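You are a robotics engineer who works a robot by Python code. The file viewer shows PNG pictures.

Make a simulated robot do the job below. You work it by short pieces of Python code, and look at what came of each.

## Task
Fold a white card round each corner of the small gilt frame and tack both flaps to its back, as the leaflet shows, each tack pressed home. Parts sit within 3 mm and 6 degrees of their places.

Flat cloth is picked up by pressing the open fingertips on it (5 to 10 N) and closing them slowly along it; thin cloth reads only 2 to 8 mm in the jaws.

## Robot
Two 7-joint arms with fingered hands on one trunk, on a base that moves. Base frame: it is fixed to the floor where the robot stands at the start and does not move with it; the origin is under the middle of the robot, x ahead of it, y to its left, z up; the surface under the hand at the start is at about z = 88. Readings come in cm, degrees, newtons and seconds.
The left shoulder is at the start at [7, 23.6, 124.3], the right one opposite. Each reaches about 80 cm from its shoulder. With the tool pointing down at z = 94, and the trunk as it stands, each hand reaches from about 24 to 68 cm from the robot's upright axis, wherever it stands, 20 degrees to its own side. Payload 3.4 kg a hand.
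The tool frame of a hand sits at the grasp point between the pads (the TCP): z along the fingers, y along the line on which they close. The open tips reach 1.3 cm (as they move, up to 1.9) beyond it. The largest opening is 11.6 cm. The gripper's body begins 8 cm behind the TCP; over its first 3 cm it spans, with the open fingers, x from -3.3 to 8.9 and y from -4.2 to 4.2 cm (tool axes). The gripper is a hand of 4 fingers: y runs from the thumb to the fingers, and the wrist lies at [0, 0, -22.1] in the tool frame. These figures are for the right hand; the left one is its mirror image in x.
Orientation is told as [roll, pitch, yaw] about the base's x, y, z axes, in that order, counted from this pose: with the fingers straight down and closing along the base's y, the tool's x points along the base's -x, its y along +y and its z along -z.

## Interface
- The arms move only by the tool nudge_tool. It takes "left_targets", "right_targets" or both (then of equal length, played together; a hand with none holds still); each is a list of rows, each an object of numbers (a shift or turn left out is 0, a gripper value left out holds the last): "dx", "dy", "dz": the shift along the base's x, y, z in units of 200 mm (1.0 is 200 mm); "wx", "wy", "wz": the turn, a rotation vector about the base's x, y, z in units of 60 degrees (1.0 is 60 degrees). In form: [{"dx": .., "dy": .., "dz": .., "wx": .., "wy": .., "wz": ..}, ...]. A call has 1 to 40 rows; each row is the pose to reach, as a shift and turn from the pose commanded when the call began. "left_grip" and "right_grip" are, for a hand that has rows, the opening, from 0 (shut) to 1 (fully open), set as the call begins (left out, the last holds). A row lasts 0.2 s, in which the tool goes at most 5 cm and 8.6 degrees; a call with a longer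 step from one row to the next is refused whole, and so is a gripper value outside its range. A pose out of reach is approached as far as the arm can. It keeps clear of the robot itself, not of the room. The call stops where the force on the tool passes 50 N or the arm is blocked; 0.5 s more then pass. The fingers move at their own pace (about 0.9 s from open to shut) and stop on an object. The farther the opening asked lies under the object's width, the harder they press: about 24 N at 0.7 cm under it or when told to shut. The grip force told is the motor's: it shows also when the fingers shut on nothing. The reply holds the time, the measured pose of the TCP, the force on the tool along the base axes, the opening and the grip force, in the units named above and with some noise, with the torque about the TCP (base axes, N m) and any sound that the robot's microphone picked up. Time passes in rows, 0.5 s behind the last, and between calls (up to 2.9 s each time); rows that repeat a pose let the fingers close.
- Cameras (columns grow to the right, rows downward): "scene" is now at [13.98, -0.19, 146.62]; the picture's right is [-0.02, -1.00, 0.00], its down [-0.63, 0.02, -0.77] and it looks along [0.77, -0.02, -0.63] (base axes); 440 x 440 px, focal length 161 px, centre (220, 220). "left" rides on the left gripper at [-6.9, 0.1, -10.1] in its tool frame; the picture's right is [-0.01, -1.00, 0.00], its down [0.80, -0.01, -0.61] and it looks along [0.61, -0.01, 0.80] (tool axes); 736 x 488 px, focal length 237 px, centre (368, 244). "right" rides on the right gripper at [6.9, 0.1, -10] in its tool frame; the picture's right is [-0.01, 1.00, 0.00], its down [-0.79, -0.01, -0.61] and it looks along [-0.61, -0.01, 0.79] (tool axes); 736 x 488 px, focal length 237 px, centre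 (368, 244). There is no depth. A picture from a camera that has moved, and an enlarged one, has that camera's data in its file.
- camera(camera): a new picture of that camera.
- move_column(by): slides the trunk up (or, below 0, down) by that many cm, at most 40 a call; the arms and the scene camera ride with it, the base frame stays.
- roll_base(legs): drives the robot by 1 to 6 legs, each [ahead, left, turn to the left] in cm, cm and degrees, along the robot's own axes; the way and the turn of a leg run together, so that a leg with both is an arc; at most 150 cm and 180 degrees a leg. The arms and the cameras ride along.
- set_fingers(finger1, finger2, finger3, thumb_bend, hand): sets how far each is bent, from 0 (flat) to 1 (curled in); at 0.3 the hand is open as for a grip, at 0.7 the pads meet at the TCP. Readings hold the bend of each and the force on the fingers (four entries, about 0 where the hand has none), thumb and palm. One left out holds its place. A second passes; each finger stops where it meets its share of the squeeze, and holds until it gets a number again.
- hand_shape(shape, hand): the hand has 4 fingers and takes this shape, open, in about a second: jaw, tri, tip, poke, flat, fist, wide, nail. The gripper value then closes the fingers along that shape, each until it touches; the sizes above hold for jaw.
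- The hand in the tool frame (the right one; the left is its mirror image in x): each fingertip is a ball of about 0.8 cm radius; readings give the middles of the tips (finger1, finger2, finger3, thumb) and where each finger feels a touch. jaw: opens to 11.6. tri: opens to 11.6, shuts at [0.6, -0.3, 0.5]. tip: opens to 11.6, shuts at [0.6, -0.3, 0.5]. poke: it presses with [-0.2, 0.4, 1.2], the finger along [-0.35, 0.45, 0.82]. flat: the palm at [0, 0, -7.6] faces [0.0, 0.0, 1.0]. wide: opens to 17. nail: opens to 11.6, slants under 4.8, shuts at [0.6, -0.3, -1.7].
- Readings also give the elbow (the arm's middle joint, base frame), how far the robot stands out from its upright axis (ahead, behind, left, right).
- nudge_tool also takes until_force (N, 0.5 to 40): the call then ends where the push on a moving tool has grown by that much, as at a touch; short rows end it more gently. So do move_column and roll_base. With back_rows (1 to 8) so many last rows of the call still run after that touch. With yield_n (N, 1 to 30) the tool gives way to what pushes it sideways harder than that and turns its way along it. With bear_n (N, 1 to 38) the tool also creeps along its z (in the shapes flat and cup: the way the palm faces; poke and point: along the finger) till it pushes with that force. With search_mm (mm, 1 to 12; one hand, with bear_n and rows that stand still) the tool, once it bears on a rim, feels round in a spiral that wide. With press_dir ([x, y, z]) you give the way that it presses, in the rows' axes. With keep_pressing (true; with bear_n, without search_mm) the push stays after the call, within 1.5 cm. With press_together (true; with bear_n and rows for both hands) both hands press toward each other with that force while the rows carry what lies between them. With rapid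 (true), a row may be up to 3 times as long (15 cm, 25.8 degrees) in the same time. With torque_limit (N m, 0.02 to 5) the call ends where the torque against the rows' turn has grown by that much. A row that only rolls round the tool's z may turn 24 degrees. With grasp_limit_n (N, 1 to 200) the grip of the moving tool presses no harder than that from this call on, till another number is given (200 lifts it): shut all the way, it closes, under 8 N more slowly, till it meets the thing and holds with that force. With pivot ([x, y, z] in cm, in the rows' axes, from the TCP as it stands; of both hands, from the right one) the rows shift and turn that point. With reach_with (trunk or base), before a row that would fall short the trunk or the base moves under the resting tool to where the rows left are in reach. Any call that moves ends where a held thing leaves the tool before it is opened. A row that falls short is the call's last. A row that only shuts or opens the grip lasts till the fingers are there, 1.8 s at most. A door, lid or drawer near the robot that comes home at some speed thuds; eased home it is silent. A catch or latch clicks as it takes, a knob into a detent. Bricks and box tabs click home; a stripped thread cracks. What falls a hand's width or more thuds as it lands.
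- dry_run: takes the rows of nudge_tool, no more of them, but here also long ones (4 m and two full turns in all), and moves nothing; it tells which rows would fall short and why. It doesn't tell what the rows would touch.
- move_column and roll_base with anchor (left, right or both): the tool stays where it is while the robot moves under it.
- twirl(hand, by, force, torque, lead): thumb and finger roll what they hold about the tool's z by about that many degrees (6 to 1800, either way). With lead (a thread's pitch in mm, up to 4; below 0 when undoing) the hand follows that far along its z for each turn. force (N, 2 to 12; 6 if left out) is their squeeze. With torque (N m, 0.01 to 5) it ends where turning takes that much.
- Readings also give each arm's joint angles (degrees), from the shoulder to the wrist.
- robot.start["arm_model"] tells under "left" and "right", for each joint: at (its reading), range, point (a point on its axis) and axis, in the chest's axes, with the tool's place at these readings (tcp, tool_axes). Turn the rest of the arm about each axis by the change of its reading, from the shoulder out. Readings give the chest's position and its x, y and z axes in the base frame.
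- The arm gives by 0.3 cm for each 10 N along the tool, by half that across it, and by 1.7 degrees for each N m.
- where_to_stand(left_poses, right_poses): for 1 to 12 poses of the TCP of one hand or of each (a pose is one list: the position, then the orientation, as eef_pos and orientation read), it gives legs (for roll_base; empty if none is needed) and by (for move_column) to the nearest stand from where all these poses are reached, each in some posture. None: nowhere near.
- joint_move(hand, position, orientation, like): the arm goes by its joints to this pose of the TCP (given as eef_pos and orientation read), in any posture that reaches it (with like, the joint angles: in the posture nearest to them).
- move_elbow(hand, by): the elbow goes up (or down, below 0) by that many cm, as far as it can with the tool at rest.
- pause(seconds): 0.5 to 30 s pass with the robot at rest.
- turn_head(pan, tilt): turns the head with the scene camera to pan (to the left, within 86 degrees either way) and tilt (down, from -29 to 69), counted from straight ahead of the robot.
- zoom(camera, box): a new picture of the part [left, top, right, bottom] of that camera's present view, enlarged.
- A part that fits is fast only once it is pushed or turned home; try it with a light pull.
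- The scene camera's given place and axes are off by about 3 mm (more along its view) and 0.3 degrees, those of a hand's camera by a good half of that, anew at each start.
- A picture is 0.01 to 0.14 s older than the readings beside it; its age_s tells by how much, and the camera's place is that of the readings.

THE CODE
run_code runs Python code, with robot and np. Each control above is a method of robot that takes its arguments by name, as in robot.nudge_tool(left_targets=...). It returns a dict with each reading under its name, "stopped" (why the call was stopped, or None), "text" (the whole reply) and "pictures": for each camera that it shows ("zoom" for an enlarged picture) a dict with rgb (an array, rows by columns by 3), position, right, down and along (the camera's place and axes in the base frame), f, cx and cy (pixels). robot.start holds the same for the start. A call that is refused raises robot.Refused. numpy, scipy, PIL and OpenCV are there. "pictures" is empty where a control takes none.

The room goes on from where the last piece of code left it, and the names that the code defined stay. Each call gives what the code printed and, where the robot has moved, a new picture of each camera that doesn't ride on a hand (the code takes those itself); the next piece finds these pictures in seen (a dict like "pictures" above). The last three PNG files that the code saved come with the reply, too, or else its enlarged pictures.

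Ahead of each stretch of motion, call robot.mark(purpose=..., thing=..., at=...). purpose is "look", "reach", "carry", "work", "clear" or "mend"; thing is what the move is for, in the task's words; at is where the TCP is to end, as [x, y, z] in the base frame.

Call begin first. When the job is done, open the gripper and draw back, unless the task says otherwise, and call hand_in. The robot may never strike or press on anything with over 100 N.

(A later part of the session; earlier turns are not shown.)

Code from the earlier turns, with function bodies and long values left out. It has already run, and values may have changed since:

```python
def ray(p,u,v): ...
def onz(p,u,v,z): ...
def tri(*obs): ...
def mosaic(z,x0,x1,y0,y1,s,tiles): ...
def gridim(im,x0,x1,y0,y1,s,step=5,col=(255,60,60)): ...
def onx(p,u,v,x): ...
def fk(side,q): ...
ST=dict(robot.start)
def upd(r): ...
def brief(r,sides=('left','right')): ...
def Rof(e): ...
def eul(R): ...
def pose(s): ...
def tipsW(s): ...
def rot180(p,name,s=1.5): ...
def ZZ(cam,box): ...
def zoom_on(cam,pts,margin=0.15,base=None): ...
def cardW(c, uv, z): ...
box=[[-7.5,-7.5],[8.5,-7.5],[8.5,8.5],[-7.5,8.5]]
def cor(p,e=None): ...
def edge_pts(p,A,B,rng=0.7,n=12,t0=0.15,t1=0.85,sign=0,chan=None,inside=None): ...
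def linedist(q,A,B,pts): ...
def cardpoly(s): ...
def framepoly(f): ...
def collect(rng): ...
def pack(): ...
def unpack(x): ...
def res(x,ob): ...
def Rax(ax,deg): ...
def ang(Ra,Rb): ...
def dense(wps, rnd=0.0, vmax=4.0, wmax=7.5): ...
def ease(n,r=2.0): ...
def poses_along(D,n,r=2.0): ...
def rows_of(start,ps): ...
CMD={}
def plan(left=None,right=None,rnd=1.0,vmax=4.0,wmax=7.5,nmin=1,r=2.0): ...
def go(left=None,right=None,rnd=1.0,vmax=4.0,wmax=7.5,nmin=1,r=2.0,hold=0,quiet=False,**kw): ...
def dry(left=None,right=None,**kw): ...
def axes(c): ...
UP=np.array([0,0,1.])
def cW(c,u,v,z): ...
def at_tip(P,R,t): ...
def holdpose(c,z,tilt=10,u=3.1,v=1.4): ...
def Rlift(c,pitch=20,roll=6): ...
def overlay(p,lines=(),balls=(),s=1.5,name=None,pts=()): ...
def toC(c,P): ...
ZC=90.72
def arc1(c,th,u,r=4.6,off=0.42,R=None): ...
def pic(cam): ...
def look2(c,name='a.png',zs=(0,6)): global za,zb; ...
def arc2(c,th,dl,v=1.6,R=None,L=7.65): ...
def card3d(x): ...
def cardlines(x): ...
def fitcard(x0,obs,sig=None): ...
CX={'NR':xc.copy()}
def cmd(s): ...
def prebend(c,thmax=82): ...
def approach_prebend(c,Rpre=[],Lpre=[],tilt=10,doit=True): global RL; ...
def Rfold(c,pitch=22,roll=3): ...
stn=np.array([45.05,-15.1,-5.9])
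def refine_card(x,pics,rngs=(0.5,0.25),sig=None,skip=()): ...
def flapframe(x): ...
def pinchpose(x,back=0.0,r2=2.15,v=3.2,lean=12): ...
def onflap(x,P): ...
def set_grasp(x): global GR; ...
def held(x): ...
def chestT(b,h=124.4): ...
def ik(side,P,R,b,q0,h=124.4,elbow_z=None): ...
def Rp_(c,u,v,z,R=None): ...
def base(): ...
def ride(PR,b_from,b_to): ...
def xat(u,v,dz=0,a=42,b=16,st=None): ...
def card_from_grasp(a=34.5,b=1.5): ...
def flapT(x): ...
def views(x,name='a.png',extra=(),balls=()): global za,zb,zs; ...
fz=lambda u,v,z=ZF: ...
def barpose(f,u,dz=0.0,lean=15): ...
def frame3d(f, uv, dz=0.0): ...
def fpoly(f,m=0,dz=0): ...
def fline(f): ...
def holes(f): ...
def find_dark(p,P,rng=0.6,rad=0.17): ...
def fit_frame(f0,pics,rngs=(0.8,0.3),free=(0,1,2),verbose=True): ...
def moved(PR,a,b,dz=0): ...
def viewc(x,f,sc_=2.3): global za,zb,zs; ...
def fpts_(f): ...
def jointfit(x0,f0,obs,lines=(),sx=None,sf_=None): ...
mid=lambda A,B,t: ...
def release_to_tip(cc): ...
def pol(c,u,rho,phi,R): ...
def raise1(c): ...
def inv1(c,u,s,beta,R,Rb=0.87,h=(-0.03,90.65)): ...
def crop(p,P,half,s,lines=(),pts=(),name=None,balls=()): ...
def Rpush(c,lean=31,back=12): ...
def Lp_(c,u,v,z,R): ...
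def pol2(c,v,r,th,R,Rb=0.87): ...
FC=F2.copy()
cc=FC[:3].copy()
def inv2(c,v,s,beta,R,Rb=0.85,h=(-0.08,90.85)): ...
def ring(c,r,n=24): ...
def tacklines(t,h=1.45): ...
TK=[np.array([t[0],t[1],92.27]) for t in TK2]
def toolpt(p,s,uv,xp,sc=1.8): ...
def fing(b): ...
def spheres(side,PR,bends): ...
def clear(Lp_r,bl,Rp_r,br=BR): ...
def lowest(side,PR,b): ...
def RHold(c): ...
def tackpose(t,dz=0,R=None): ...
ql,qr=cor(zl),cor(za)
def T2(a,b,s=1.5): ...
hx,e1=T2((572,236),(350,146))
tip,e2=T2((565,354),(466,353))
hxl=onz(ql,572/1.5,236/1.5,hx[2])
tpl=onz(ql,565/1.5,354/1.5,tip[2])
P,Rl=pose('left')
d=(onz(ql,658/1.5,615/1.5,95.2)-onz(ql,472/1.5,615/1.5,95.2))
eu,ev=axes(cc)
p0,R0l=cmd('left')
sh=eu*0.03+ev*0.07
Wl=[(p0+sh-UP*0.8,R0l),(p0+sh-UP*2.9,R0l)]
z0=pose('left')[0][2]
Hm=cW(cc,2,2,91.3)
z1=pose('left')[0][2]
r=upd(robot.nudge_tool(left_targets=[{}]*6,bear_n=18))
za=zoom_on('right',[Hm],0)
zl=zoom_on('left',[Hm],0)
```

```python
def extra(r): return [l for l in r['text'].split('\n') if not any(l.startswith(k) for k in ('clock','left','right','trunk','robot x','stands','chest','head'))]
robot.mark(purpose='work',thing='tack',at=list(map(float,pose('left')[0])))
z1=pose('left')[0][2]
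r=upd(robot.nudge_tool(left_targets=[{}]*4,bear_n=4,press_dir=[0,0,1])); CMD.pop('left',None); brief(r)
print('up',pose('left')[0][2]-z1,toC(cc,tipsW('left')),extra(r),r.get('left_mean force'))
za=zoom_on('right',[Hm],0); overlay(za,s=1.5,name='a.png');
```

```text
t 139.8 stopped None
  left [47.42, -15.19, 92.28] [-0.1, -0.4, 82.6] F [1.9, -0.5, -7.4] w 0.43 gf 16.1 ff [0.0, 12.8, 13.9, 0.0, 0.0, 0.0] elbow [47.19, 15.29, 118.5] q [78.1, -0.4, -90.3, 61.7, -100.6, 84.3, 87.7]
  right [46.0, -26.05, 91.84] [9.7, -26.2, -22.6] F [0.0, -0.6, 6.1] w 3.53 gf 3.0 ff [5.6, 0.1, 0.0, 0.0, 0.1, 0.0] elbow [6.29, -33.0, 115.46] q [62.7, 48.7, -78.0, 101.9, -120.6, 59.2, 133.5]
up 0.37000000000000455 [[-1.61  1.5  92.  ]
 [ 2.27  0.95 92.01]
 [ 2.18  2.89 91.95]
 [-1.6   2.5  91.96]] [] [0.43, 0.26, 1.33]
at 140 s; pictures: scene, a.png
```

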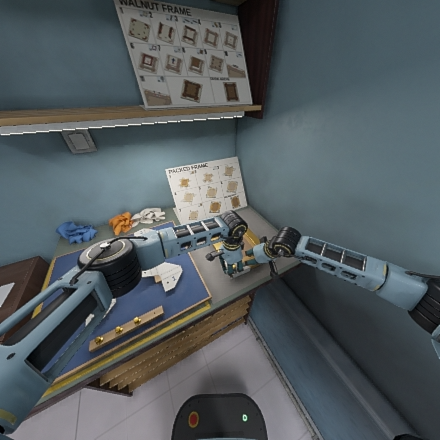

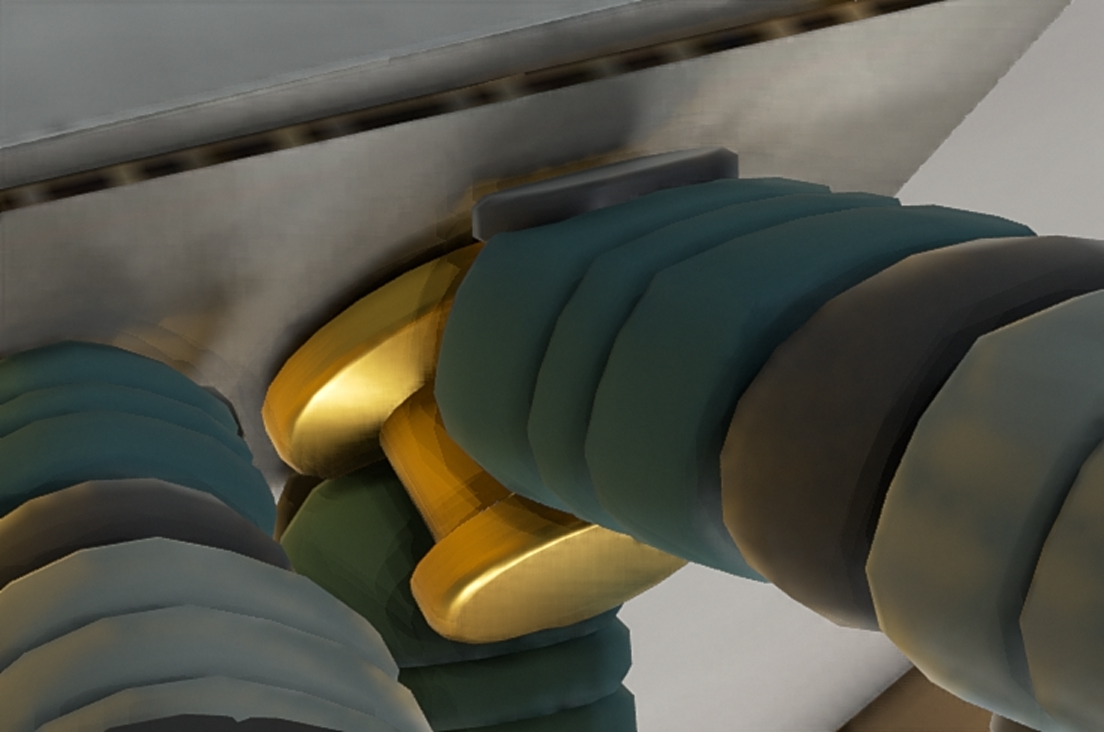

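```python
CMD.clear()
p0,R0l=cmd('left')
for k in ('NR','NL','FR'):
    x=CX[k]; A=pinchpose(x,4.5)
    Lw=[(p0+UP*4,R0l),(A[0]+UP*4,A[1]),A,pinchpose(x)]
    PS=[w for w in Lw]; print(k,A[0],eul(A[1]))
    r=robot.dry_run(left_targets=rows_of((p0,R0l),PS)); print(r['text'])
def nextf(f):   # the same frame, told from the corner that comes next (its far left one)
    eu,ev=axes(f); o=np.array(f[:2])+ev[:2]*f[5]
    return np.array([o[0],o[1],f[2]-90,f[3],f[5],f[4],0,0])
def turn_path(f,tg,PR,n=9,dz=0):
    c0=frame3d(f,[f[4]/2,f[5]/2])[:2]; g=np.r_[tg[:3],f[3:]]; c1=frame3d(g,[f[4]/2,f[5]/2])[:2]; W=[];Fs=[]
    for t in np.linspace(0,1,n+1)[1:]:
        yw=f[2]+(tg[2]-f[2])*t; eu,ev=axes([0,0,yw]); o=c0+(c1-c0)*t-(eu*f[4]/2+ev*f[5]/2)[:2]
        Fs.append(np.r_[o,yw,f[3:]]); W.append(moved(PR,f,Fs[-1],dz))
    return W,Fs
FN=nextf(FC); print(FN,frame3d(FN,[FN[4]/2,FN[5]/2]),frame3d(FC,[FC[4]/2,FC[5]/2]))
bp=barpose(FN,13.0); W,Fs=turn_path(FN,stn,bp)
pr0=cmd('right')
r=robot.dry_run(right_targets=rows_of(pr0,[(pr0[0]+UP*3,pr0[1]),(bp[0]+UP*3,bp[1]),bp]+W)); print(r['text'])
qq=ST['right_joint angles']
for w in [bp]+W:
    qq,e,el=ik('right',w[0],w[1],base(),qq); print(w[0].round(1),qq.round(0),round(e,2),el.round(0))
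```

```text
NR [63.2  16.63 95.76] [-58.4   -6.36   7.32]
every row is in reach
left fingertips at the last pose, as now bent (base frame): [[66.0, 13.2, 93.0], [62.3, 13.1, 92.1], [62.2, 12.0, 93.7], [66.0, 12.7, 93.8]]
NL [64.89 39.16 96.7 ] [-51.59  -7.52   4.47]
every row is in reach
left fingertips at the last pose, as now bent (base frame): [[67.6, 36.0, 93.5], [63.9, 36.1, 92.6], [63.8, 34.8, 94.1], [67.5, 35.4, 94.3]]
FR [83.75 13.   96.16] [-54.83  -6.98   4.18]
left hand would fall short: row 4 (row 4: the arm is stretched; short by 1.0 cm and 0.0 degrees; the last pose is in reach with the trunk moved by -5.0 cm; with reach_with the robot looks for a place from which the rows are in reach)
left fingertips at the last pose, as now bent (base frame): [[86.4, 9.6, 93.2], [82.7, 9.7, 92.2], [82.5, 8.6, 93.9], [86.3, 9.1, 94.0]]
[ 71.19 -17.9  -97.23  90.29  26.05  21.05   0.     0.  ] [ 56.94 -26.7   90.29] [ 56.94 -26.7   90.35]
right hand would fall short: row 2, 3, 4, 5, 6, 7, 8, 9 (row 2: the arm would meet the other arm; short by 10.0 cm and 25.0 degrees; another posture of the arm reaches the last pose; with reach_with the robot looks for a place from which the rows are in reach)
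right fingertips at the last pose, as now bent (base frame): [[38.8, -29.5, 88.1], [44.6, -26.2, 89.5], [46.4, -26.4, 90.0], [42.1, -29.8, 91.8]]
[ 58.1 -17.9  90.5] [  76.  -22.  -94.   11. -109.   79.  101.] 0.47 [ 28. -10. 119.]
[ 56.2 -18.1  90.5] [  77.   -7.  -93.   39. -112.   82.  104.] 0.0 [ 26. -17. 118.]
[ 54.3 -18.6  90.5] [  77.    3.  -94.   56. -113.   81.  101.] 0.0 [ 24. -21. 118.]
[ 52.5 -19.3  90.5] [  77.   11.  -94.   68. -114.   80.   95.] 0.0 [ 22. -24. 118.]
[ 50.8 -20.3  90.5] [  77.   18.  -94.   77. -116.   78.   87.] 0.0 [ 20. -27. 118.]
[ 49.3 -21.6  90.5] [  76.   24.  -94.   83. -116.   76.   78.] 0.0 [ 18. -29. 118.]
[ 47.9 -23.   90.5] [  76.   30.  -93.   88. -116.   73.   66.] 0.0 [ 16. -30. 118.]
[ 46.8 -24.6  90.5] [  75.   35.  -92.   91. -115.   70.   54.] 0.0 [ 13. -32. 118.]
[ 45.9 -26.4  90.5] [  74.   39.  -91.   91. -112.   67.   39.] 0.0 [ 12. -33. 118.]
[ 45.3 -28.2  90.5] [  73.   42.  -90.   90. -108.   65.   24.] 0.0 [ 10. -33. 118.]
at 140 s; pictures: scene
```

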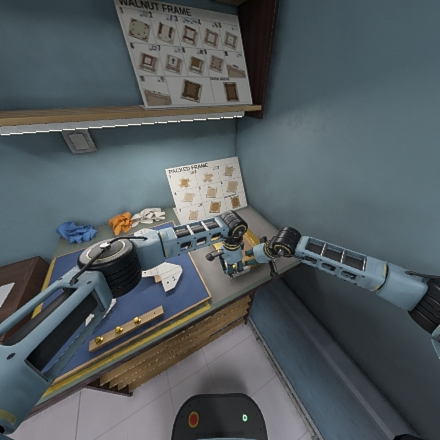

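```python
for lean in (12,18,22):
    w=pinchpose(CX['FR'],0,2.3,3.1,lean); qq,e,el=ik('left',w[0],w[1],base(),[70,20,-90,40,-100,50,20]); print('FR',lean,qq.round(0),round(e,2),el.round(0),lowest('left',w,[.63]*4))
for k in ('NR','NL'):
    w=pinchpose(CX[k]); qq,e,el=ik('left',w[0],w[1],base(),[70,60,-90,110,-100,50,20]); print(k,qq.round(0),round(e,2),el.round(0),lowest('left',w,[.63]*4))
for i in range(3):
    w=tackpose(TK[i]); qq,e,el=ik('left',w[0],w[1],base(),[77,64,-92,127,-102,83,26]); print('tack',i,qq.round(0),round(e,2),el.round(0))
for lean in (15,12,10):
    w=barpose(FN,FN[4]-11.25,0,lean); qq,e,el=ik('right',w[0],w[1],base(),[77,-7,-93,39,-112,82,104]); print('bar',lean,qq.round(0),round(e,2),el.round(0),toC(FN,spheres('right',w,[.58]*4)[0][[12,25,38,51]]))
```

```text
FR 12 [ 63.  31. -36.  14. -75.  67. -99.] 0.0 [ 52.  30. 115.] {'f1p': np.float64(91.52), 'f1d': np.float64(91.34), 'f2p': np.float64(91.06), 'f2d': np.float64(90.88)}
FR 18 [ 61.  47. -72.  42. -42.  46. -93.] 0.0 [ 52.  37. 115.] {'f1p': np.float64(91.56), 'f1d': np.float64(91.46), 'f2p': np.float64(90.87), 'f2d': np.float64(90.77)}
FR 22 [ 58.  51. -71.  51. -44.  38. -90.] 0.0 [ 51.  39. 115.] {'f1p': np.float64(91.57), 'f1d': np.float64(91.53), 'f2p': np.float64(90.74), 'f2d': np.float64(90.7)}
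NR [-11.  71. -13. 107. -64.  27. -70.] 0.0 [ 41.  53. 115.] {'f1p': np.float64(90.89), 'f1d': np.float64(91.03), 'f2p': np.float64(90.47), 'f2d': np.float64(90.6)}
NL [ 126.  118. -139.   90.  -53.   62.  -97.] 0.0 [ 33.  57. 116.] {'f1p': np.float64(92.11), 'f1d': np.float64(91.66), 'f2p': np.float64(91.61), 'f2d': np.float64(91.16)}
tack 0 [ 126.  105. -146.  136. -111.   82.   -1.] 0.0 [ 38.  56. 119.]
tack 1 [  -2.   81.  -18.  135. -111.   82.   10.] 0.0 [ 43.  53. 119.]
tack 2 [  53.   75.  -73.  131. -109.   82.   19.] 0.0 [ 47.  49. 119.]
bar 15 [  76.  -13.  -92.   28. -112.   83.  109.] 0.0 [ 27. -14. 118.] [[16.7  -0.69 89.37]
 [12.9  -0.69 89.37]
 [12.9   4.2  90.68]
 [16.7   4.2  90.68]]
bar 12 [  77.  -11.  -92.   29. -109.   83.  108.] 0.0 [ 27. -15. 118.] [[16.7  -0.72 89.5 ]
 [12.9  -0.72 89.5 ]
 [12.9   4.23 90.55]
 [16.7   4.23 90.55]]
bar 10 [  77.  -10.  -92.   30. -107.   82.  107.] 0.0 [ 27. -15. 118.] [[16.7  -0.74 89.58]
 [12.9  -0.74 89.58]
 [12.9   4.25 90.46]
 [16.7   4.25 90.46]]
at 140 s; pictures: none, as the robot has not moved
```

```python
def minclear(PS,bl,br):
    return min([clear(a,bl,b,br) for a,b in zip(PS['left'],PS['right'])],key=lambda t:t[0])
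def letgo():
    pl0=pose('left'); pr0=pose('right'); CMD['left']=cmd('left'); CMD['right']=cmd('right'); eu,ev=axes(cc)
    Ls=[(pl0[0]-UP*0.05,pl0[1]),(pl0[0]+UP*0.6,pl0[1]),(pl0[0]+UP*2.2,pl0[1]),(pl0[0]+UP*4.0-eu*0.8,pl0[1])]
    Rs=[CMD['right'],(pr0[0]+UP*0.3,pr0[1]),(pr0[0]+UP*1.6+eu*0.3,pr0[1]),(pr0[0]+UP*3.2+eu*0.8,pr0[1])]
    robot.mark(purpose='clear',thing='tack',at=list(map(float,Ls[-1][0])))
    r=upd(robot.nudge_tool(left_targets=rows_of(CMD['left'],Ls),right_targets=rows_of(CMD['right'],Rs),left_grip=0.18)); CMD.clear(); brief(r); print(extra(r))
letgo()
zs=zoom_on('scene',fpoly(FC),0.05); pl=pic('left'); pr=pic('right')
F2=fit_frame(FC,[zs,pl,pr],rngs=(0.5,0.25))
Hm=cW(cc,2,2,91.3); za=zoom_on('right',[cW(cc,-1,-1,88),cW(cc,9,0,88),cW(cc,0,9,92)],0); zl=zoom_on('left',[cW(cc,-1,-1,88),cW(cc,9,0,88),cW(cc,0,9,92)],0)
overlay(za,s=1.5,name='a.png'); overlay(zl,s=1.5,name='b.png'); overlay(zs,fline(F2),s=2.2,name='c.png',pts=holes(F2));
```

```text
t 141.2 stopped None
  left [47.63, -14.39, 96.36] [-0.1, -0.4, 82.6] F [-0.6, -0.1, 0.7] w 2.05 gf 0.0 ff [0.0, 0.0, 0.0, 0.0, 0.1, 0.0] elbow [48.23, 16.1, 119.89] q [81.7, 2.3, -88.1, 66.6, -98.5, 88.3, 89.3]
  right [45.85, -26.97, 94.71] [9.6, -26.0, -22.6] F [0.1, 0.8, -0.2] w 3.3 gf 0.0 ff [0.0, 0.1, 0.0, 0.0, 0.0, 0.0] elbow [5.53, -33.74, 116.24] q [65.0, 50.5, -75.8, 103.6, -117.1, 62.5, 131.9]
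[]
frame [ 45.49 -14.56  -7.75  90.29  21.05  26.05   0.15  -0.04] edges 11 holes [('left', 0), ('left', 2), ('left', 3), ('right', 1)] res 0.4
at 141 s; pictures: scene, a.png, b.png, c.png
```

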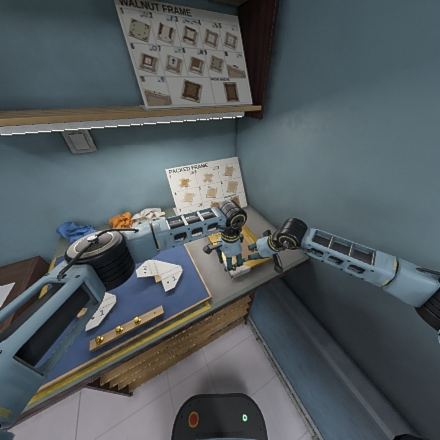

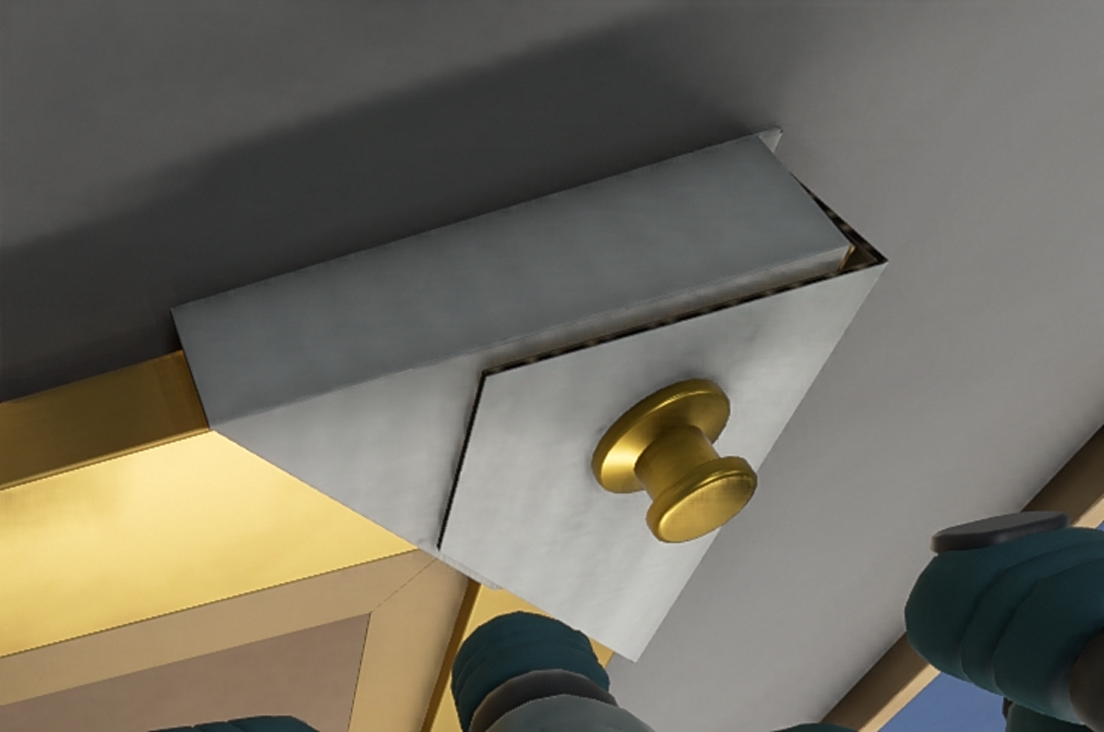

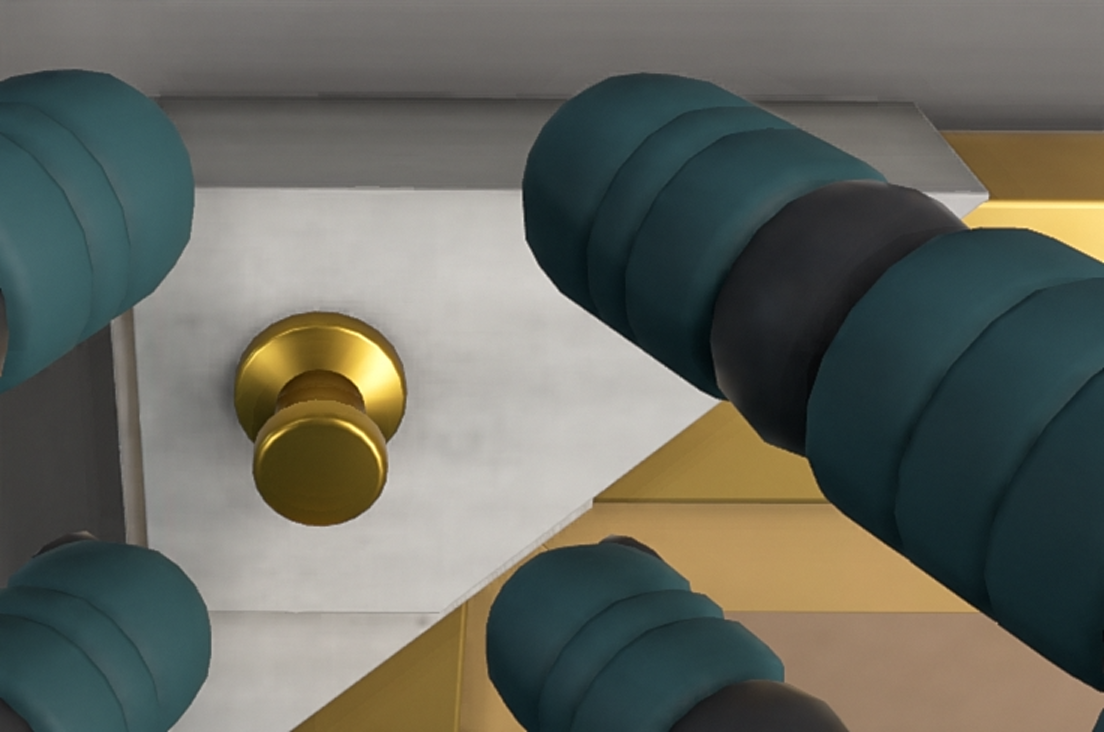

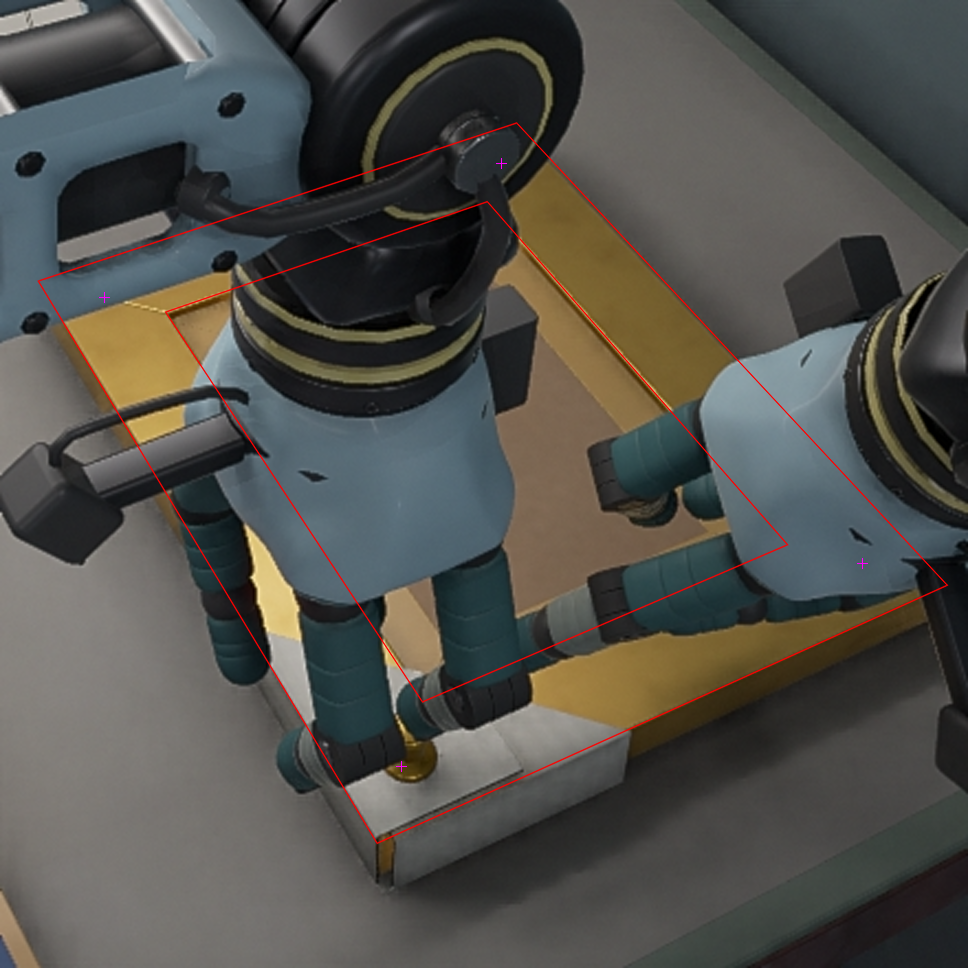

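```python
def seecard(k,rngs=(0.6,0.3,0.2)):
    p=zoom_on('scene',np.concatenate([cardW(CX[k][:3],box,ZC+z) for z in (0,5)]),0.05)
    CX[k],e,n=refine_card(CX[k],[p],rngs); print(k,CX[k],round(e,3),n); return p
pz=seecard('NR'); overlay(pz,cardlines(CX['NR']),s=2,name='c.png')
FC=np.r_[45.4,-14.65,-7.5,FC[3:]]; FN=nextf(FC); UG=FN[4]-11.25
x=CX['NR']; A=pinchpose(x,4.2); l0=cmd('left'); r0=cmd('right')
B6=pinchpose(x,6.5)
Lw=[(l0[0]+[0.5,5,2.5],mid(l0,A,0.12)[1]),(np.array([56.5,14.,100.5]),mid(l0,A,0.8)[1]),(B6[0]+UP*0.8,A[1]),A]
hv=barpose(FN,UG,2.2)
Rw=[(r0[0]+[1,0.3,1.0],mid(r0,hv,0.1)[1]),(hv[0]+[-1,-1,3.5],mid(r0,hv,0.95)[1]),hv]
a,PS=plan(Lw,Rw,1.5); print(minclear(PS,[.63]*4,[.53]*4))
for w in PS['right']: print(toC(FC,spheres('right',w,[.53]*4)[0][[12,25,38,51]]).round(1).tolist())
d=dry(Lw,Rw,rnd=1.5)
```

```text
NR [60.62  8.47 -2.97 90.71  1.18 -0.54 30.66  1.87] 0.007 10
(np.float64(5.07), 'f2d', 'f1p')
[[8.3, 1.5, 94.0], [9.2, 4.8, 95.7], [15.5, 3.6, 94.8], [14.7, 0.3, 93.1]]
[[7.9, 2.0, 94.4], [8.7, 5.4, 95.9], [15.0, 4.3, 95.2], [14.3, 0.9, 93.7]]
[[7.3, 2.7, 94.6], [8.0, 6.1, 96.0], [14.4, 5.0, 95.6], [13.7, 1.6, 94.1]]
[[6.6, 3.3, 94.7], [7.2, 6.8, 96.0], [13.6, 5.8, 95.8], [13.0, 2.3, 94.5]]
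[[5.8, 3.9, 94.8], [6.3, 7.5, 95.9], [12.8, 6.5, 95.9], [12.2, 2.9, 94.7]]
[[5.0, 4.5, 94.8], [5.5, 8.1, 95.8], [11.9, 7.2, 96.0], [11.4, 3.6, 95.0]]
[[4.2, 5.1, 94.8], [4.6, 8.8, 95.7], [11.0, 8.0, 96.1], [10.7, 4.3, 95.2]]
[[3.4, 5.7, 94.8], [3.7, 9.4, 95.5], [10.2, 8.7, 96.2], [9.9, 5.0, 95.4]]
[[2.6, 6.3, 94.8], [2.9, 10.0, 95.4], [9.3, 9.5, 96.3], [9.1, 5.7, 95.6]]
[[1.9, 6.9, 94.8], [2.0, 10.7, 95.3], [8.4, 10.2, 96.3], [8.3, 6.4, 95.8]]
[[1.1, 7.5, 94.7], [1.2, 11.3, 95.1], [7.6, 10.9, 96.3], [7.5, 7.1, 95.9]]
[[0.4, 8.0, 94.4], [0.5, 11.8, 94.7], [6.8, 11.6, 96.1], [6.7, 7.8, 95.8]]
[[-0.3, 8.5, 93.8], [-0.2, 12.3, 94.0], [6.1, 12.2, 95.5], [6.1, 8.4, 95.3]]
[[-0.8, 8.9, 92.9], [-0.8, 12.7, 92.9], [5.5, 12.7, 94.5], [5.5, 8.9, 94.5]]
[[-1.2, 9.2, 91.8], [-1.2, 13.0, 91.8], [5.1, 13.0, 93.5], [5.1, 9.2, 93.5]]
[[-1.4, 9.3, 91.4], [-1.4, 13.1, 91.4], [4.9, 13.2, 93.0], [4.9, 9.3, 93.0]]
16 rows: every row is in reach
left fingertips at the last pose, as now bent (base frame): [[65.2, 17.2, 94.0], [61.5, 16.7, 93.6], [61.4, 14.8, 96.6], [65.1, 15.2, 97.1]]
right fingertips at the last pose, as now bent (base frame): [[55.1, -11.6, 90.5], [58.2, -17.0, 92.0], [58.0, -18.9, 92.5], [54.7, -14.5, 94.3]]
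at 141 s; pictures: scene, c.png
```

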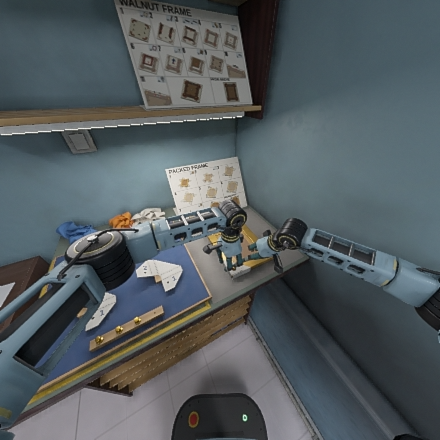

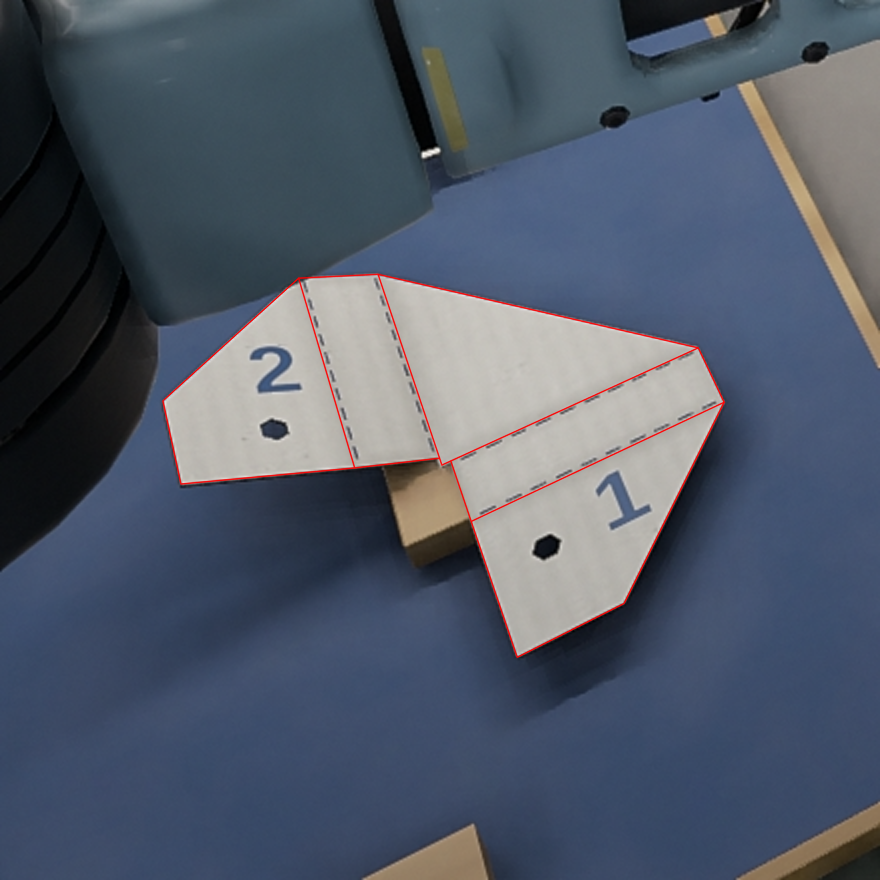

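```python
robot.mark(purpose='reach',thing='white card and small gilt frame',at=list(map(float,pinchpose(x)[0])))
r=go(Lw,Rw,rnd=1.5,right_grip=0.4)
print(toC(FN,tipsW('right')),onflap(x,tipsW('left')))
zs=zoom_on('scene',fpoly(FC),0.05); pr=pic('right')
def fitF(f,pics,skip=(),rngs=(0.5,0.25)):
    global holes
    h0=holes
    try:
        holes=lambda g:np.array([h if i not in skip else h+[0,0,500] for i,h in enumerate(h0(g))])
        return fit_frame(f,pics,rngs)
    finally: holes=h0
FN=fitF(FN,[zs,pr],skip=(1,))
overlay(pr,fline(FN),s=1.6,name='a.png',pts=holes(FN)); overlay(zs,fline(FN),s=2.2,name='b.png',pts=holes(FN))
overlay(zoom_on('left',np.concatenate([cardW(x[:3],box,ZC+z) for z in (0,5)]),0.0),cardlines(x),name='c.png');
```

```text
t 146.2 stopped None
  left [63.08, 16.41, 95.44] [-57.7, -6.4, 7.1] F [-0.7, 0.6, 0.0] w 2.05 gf 0.1 ff [0.0, 0.0, 0.0, 0.0, 0.0, 0.0] elbow [41.9, 54.74, 122.9] q [82.9, 92.4, -114.3, 112.0, -26.3, 20.5, -96.1]
  right [56.25, -17.49, 92.64] [-14.9, 0.3, -7.6] F [-0.1, -0.9, 1.0] w 4.67 gf 0.1 ff [0.0, 0.0, 0.1, 0.0, 0.0, 0.0] elbow [26.59, -15.03, 118.78] q [78.2, -10.1, -88.0, 33.2, -113.9, 87.6, 110.0]
   miss left [-0.17  0.06 -0.18] 0.35
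   miss right [-0.09  0.24 -0.08] 0.33
    ["left joints allow a turn about the tool's z of: [70.0, -270.0]", "right joints allow a turn about the tool's z of: [60.0, -280.0]"]
[[16.83 -1.49 91.35]
 [12.97 -1.46 91.4 ]
 [13.01  4.55 93.  ]
 [16.78  4.47 93.07]] [[ 6.58  4.02 -2.05]
 [ 5.89  0.36 -2.09]
 [ 5.73  0.27  1.53]
 [ 6.67  4.03  1.62]]
frame [ 71.28 -17.84 -97.24  90.29  26.05  21.05   0.     0.  ] edges 5 holes [('right', 0)] res 0.32
at 146 s; pictures: scene, a.png, b.png, c.png
```

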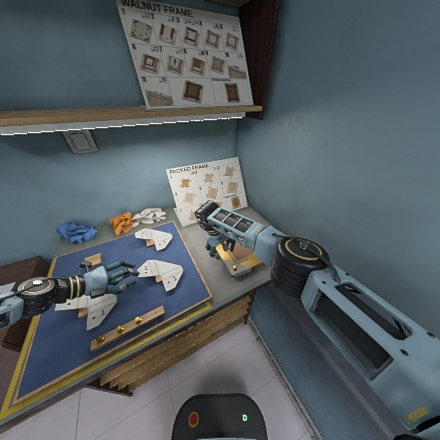

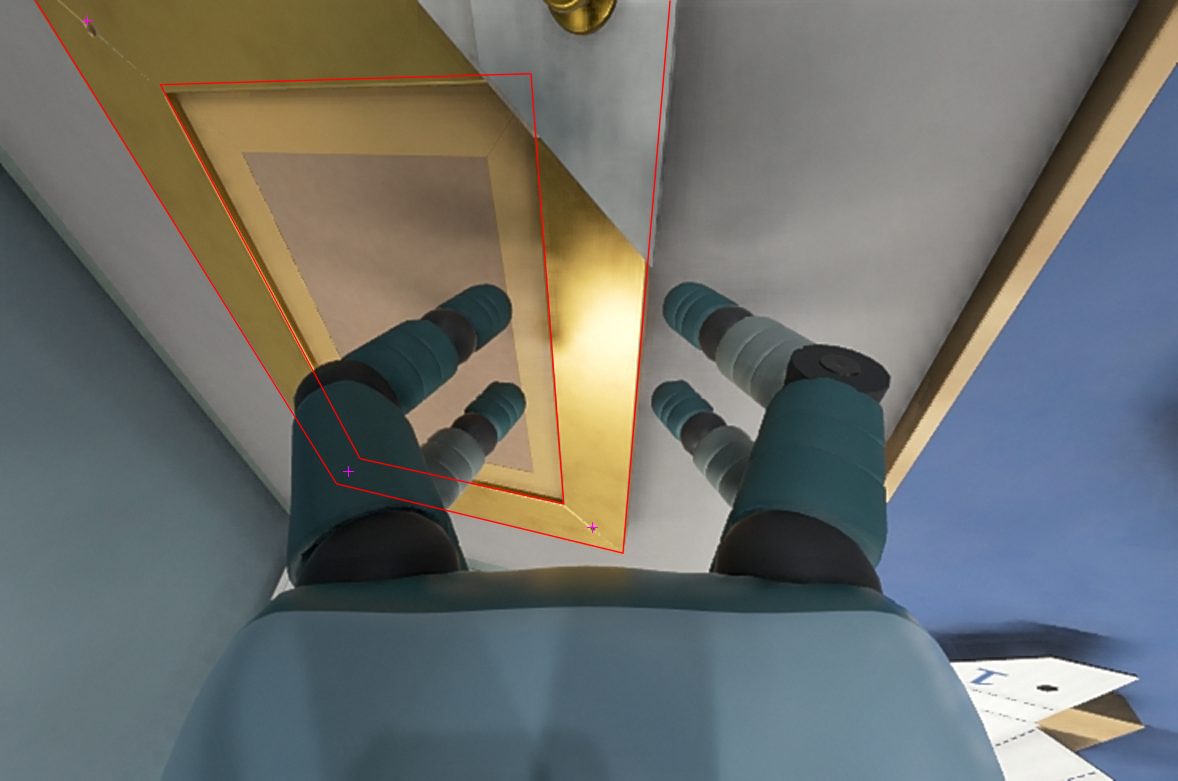

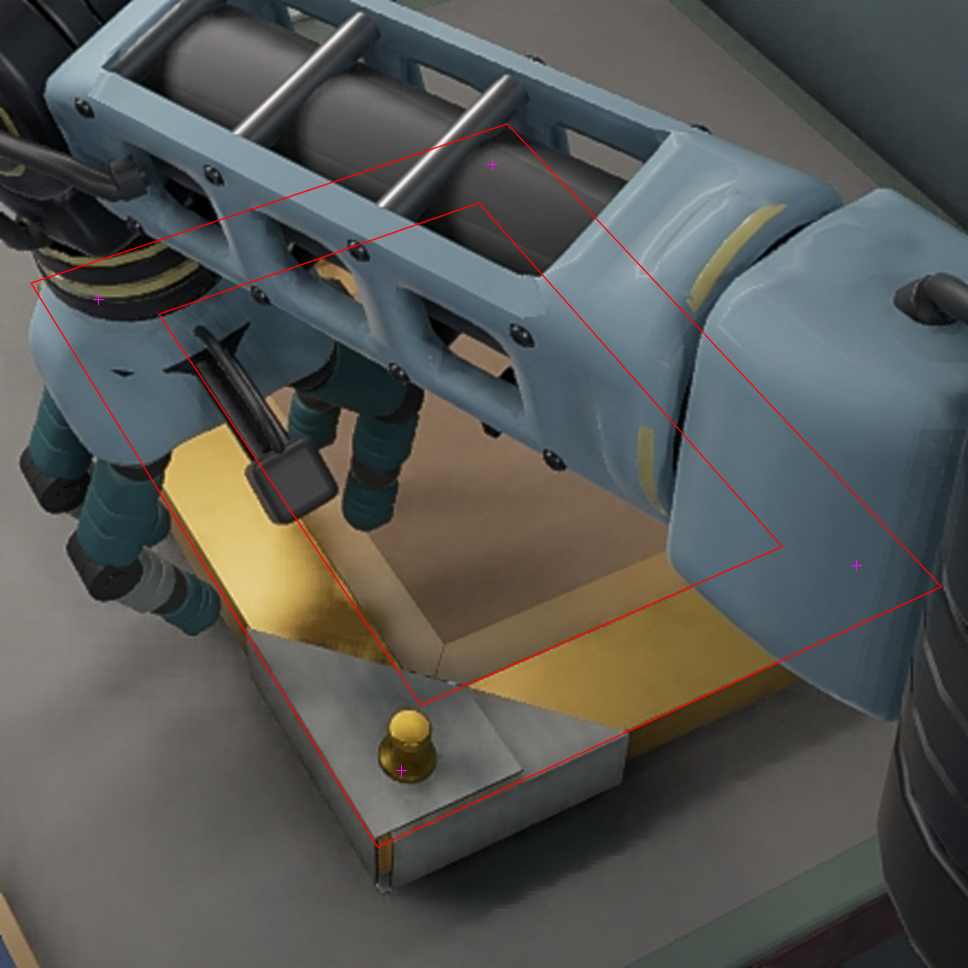

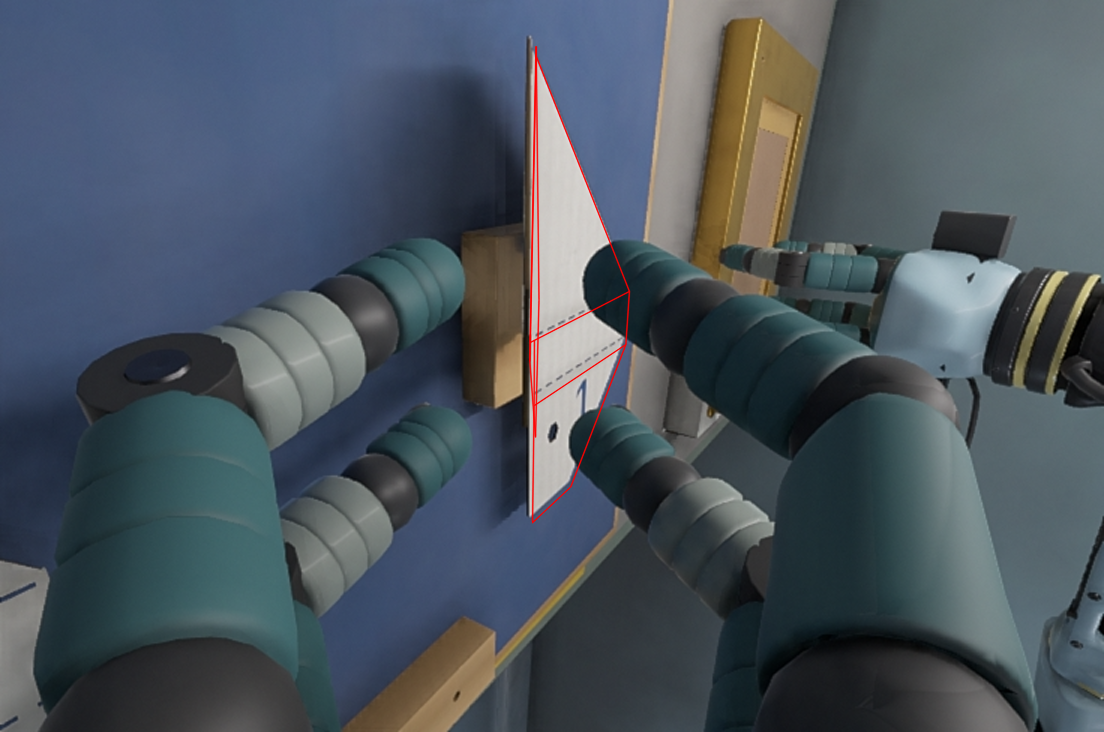

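```python
eu,ev=axes(FN); bp=barpose(FN,UG); bp=(bp[0]+ev*0.15+UP*0.05,bp[1]); pp=pinchpose(x); pp=(pp[0]+UP*0.1,pp[1])
robot.mark(purpose='reach',thing='white card and small gilt frame',at=list(map(float,pp[0])))
r=go([pp],[bp],vmax=1.5,r=1.5)
print(toC(FN,tipsW('right')),onflap(x,tipsW('left')))
r=upd(robot.nudge_tool(left_targets=[{}],right_targets=[{}],left_grip=0.0,right_grip=0.0,grasp_limit_n=22)); brief(r)
print(toC(FN,tipsW('right')),onflap(x,tipsW('left')),r.get('right_touch'))
pz=zoom_on('scene',np.concatenate([cardW(x[:3],box,ZC+z) for z in (0,5)]))
x2,e,n=refine_card(np.r_[x,0,0],[pz],(0.4,0.2),skip=(6,)); print(x2,e,n)
set_grasp(x2); print(GR)
pr=pic('right'); FN2=fitF(FN,[pr,zoom_on('scene',fpoly(FN),0.05)],skip=(1,),rngs=(0.3,0.2))
overlay(pr,fline(FN2),s=1.6,name='a.png',pts=holes(FN2)); overlay(pz,cardlines(x2),s=2.2,name='b.png');
```

```text
t 147.7 stopped None
  left [63.77, 12.88, 93.41] [-57.7, -6.4, 7.0] F [-1.1, -1.4, 0.4] w 2.05 gf 0.1 ff [0.1, 0.0, 0.0, 0.0, 0.1, 0.1] elbow [45.19, 52.04, 121.9] q [80.0, 83.9, -114.3, 108.1, -17.5, 15.5, -102.9]
  right [56.41, -17.51, 90.69] [-14.9, 0.4, -7.0] F [0.1, 0.5, 0.4] w 4.67 gf 0.0 ff [0.0, 0.1, 0.1, 0.0, 0.0, 0.1] elbow [26.88, -13.23, 117.99] q [76.3, -13.1, -88.8, 27.1, -114.3, 84.6, 107.4]
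   miss left [-0.18  0.04 -0.1 ] 0.37
   miss right [0.04 0.22 0.12] 0.47
    ["left joints allow a turn about the tool's z of: [70.0, -290.0]", "right joints allow a turn about the tool's z of: [60.0, -280.0]"]
[[16.72 -1.33 89.41]
 [12.86 -1.33 89.45]
 [12.86  4.69 91.05]
 [16.63  4.63 91.13]] [[ 2.55  4.9  -1.88]
 [ 1.86  1.23 -1.93]
 [ 1.7   1.14  1.69]
 [ 2.63  4.91  1.79]]
t 149.6 stopped None
  left [63.77, 13.0, 93.36] [-57.9, -6.4, 7.1] F [0.5, 0.4, 0.2] w 0.03 gf 22.4 ff [19.5, 20.2, 20.4, 0.1, 19.1, 0.1] elbow [45.19, 52.04, 121.9] q [80.1, 83.8, -114.3, 108.0, -17.6, 15.4, -102.8]
  right [56.35, -17.42, 90.73] [-15.0, 0.4, -7.0] F [0.1, 3.1, 2.2] w 2.93 gf 11.1 ff [6.4, 6.1, 7.1, 0.0, 5.6, 0.0] elbow [26.72, -13.33, 117.99] q [76.3, -13.2, -88.9, 27.0, -114.4, 84.6, 107.5]
[[16.77 -0.13 89.88]
 [13.04 -0.18 89.92]
 [12.97  3.52 90.88]
 [16.78  3.6  90.93]] [[ 2.82  4.83 -0.8 ]
 [ 2.01  1.06 -0.79]
 [ 2.04  1.16  0.31]
 [ 2.86  4.78  0.29]] [[1.85, 1.29, 0.58], [-1.87, 1.28, 0.51], [-1.87, -2.13, 1.1], [1.84, -2.08, 1.12]]
[60.65  8.68 -2.81 90.71  1.32 -0.28 30.6   1.89  1.   -1.43] 0.0077848337007162096 9
(array([ 2.54,  2.95, -0.01]), array([[-0.2 ,  0.03, -0.98],
       [-0.98, -0.01,  0.19],
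       [-0.01,  1.  ,  0.03]]))
frame [ 71.01 -17.52 -95.72  90.29  26.05  21.05   0.     0.  ] edges 2 holes [('scene', 0), ('scene', 3)] res 0.25
at 150 s; pictures: scene, a.png, b.png
```

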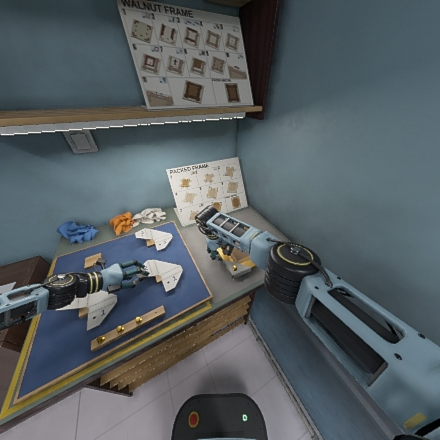

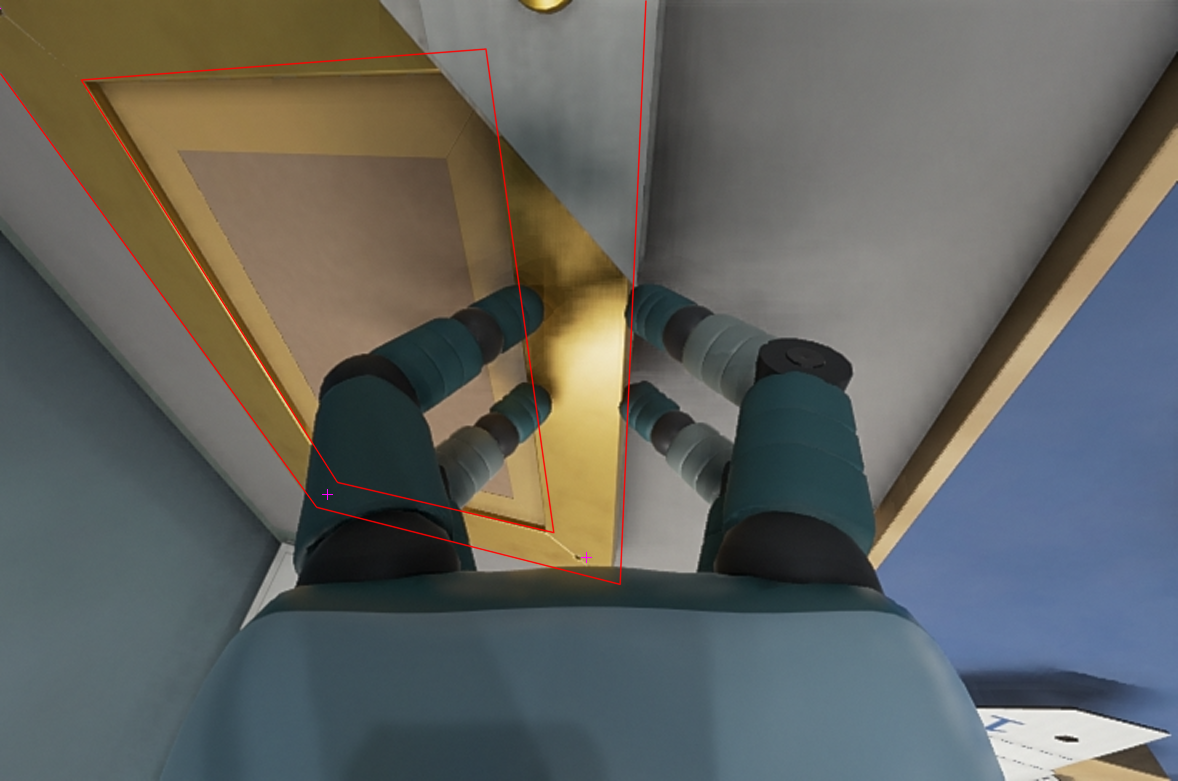

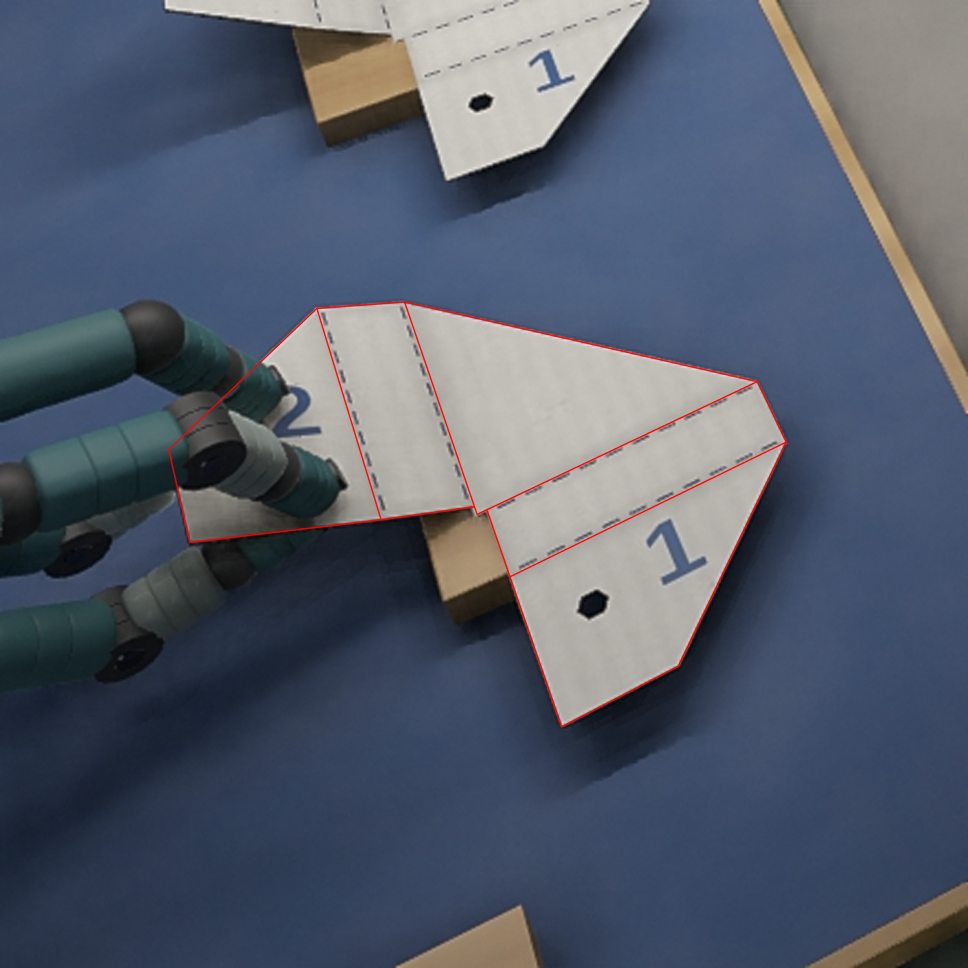

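```python
eu,ev=axes(FN); p0,R0r=cmd('right')
LIFT=(p0+UP*0.7,Rax(eu,-1.8)@R0r)
W,Fs=turn_path(FN,stn,LIFT,n=9)
robot.mark(purpose='carry',thing='small gilt frame',at=list(map(float,W[-1][0])))
r=go(right=[LIFT]+W[:3],rnd=0.3,vmax=1.5,wmax=4.5)
print(r['right_torque'],r.get('right_touch'),r['right_fingertips'])
f=Fs[2].copy(); f[6]=0.6
pr=pic('right'); zs=zoom_on('scene',fpoly(f),0.1)
overlay(pr,fline(f),s=1.6,name='a.png',pts=holes(f)); overlay(zs,fline(f),s=2.2,name='b.png',pts=holes(f))
```

```text
t 152.4 stopped None
  right [50.82, -20.0, 91.55] [-13.3, 0.1, 22.9] F [-0.7, -1.1, -2.5] w 2.91 gf 22.1 ff [17.4, 16.3, 20.7, 0.0, 17.8, 0.1] elbow [20.14, -25.83, 117.66] q [76.6, 16.1, -90.6, 73.5, -114.6, 83.3, 94.6]
   miss right [-0.18  0.13  0.28] 0.34
    ["right joints allow a turn about the tool's z of: [80.0, -270.0]"]
[-0.07, -0.14, -0.27] [[1.83, 1.29, 0.5], [-1.76, 1.01, 0.37], [-2.32, -2.24, 1.22], [1.73, -2.18, 1.26]] [[1.91, 1.67, 0.32], [-1.92, 1.61, 0.29], [-1.87, -2.22, 0.36], [1.93, -2.11, 0.37]]
at 152 s; pictures: scene, a.png, b.png
```

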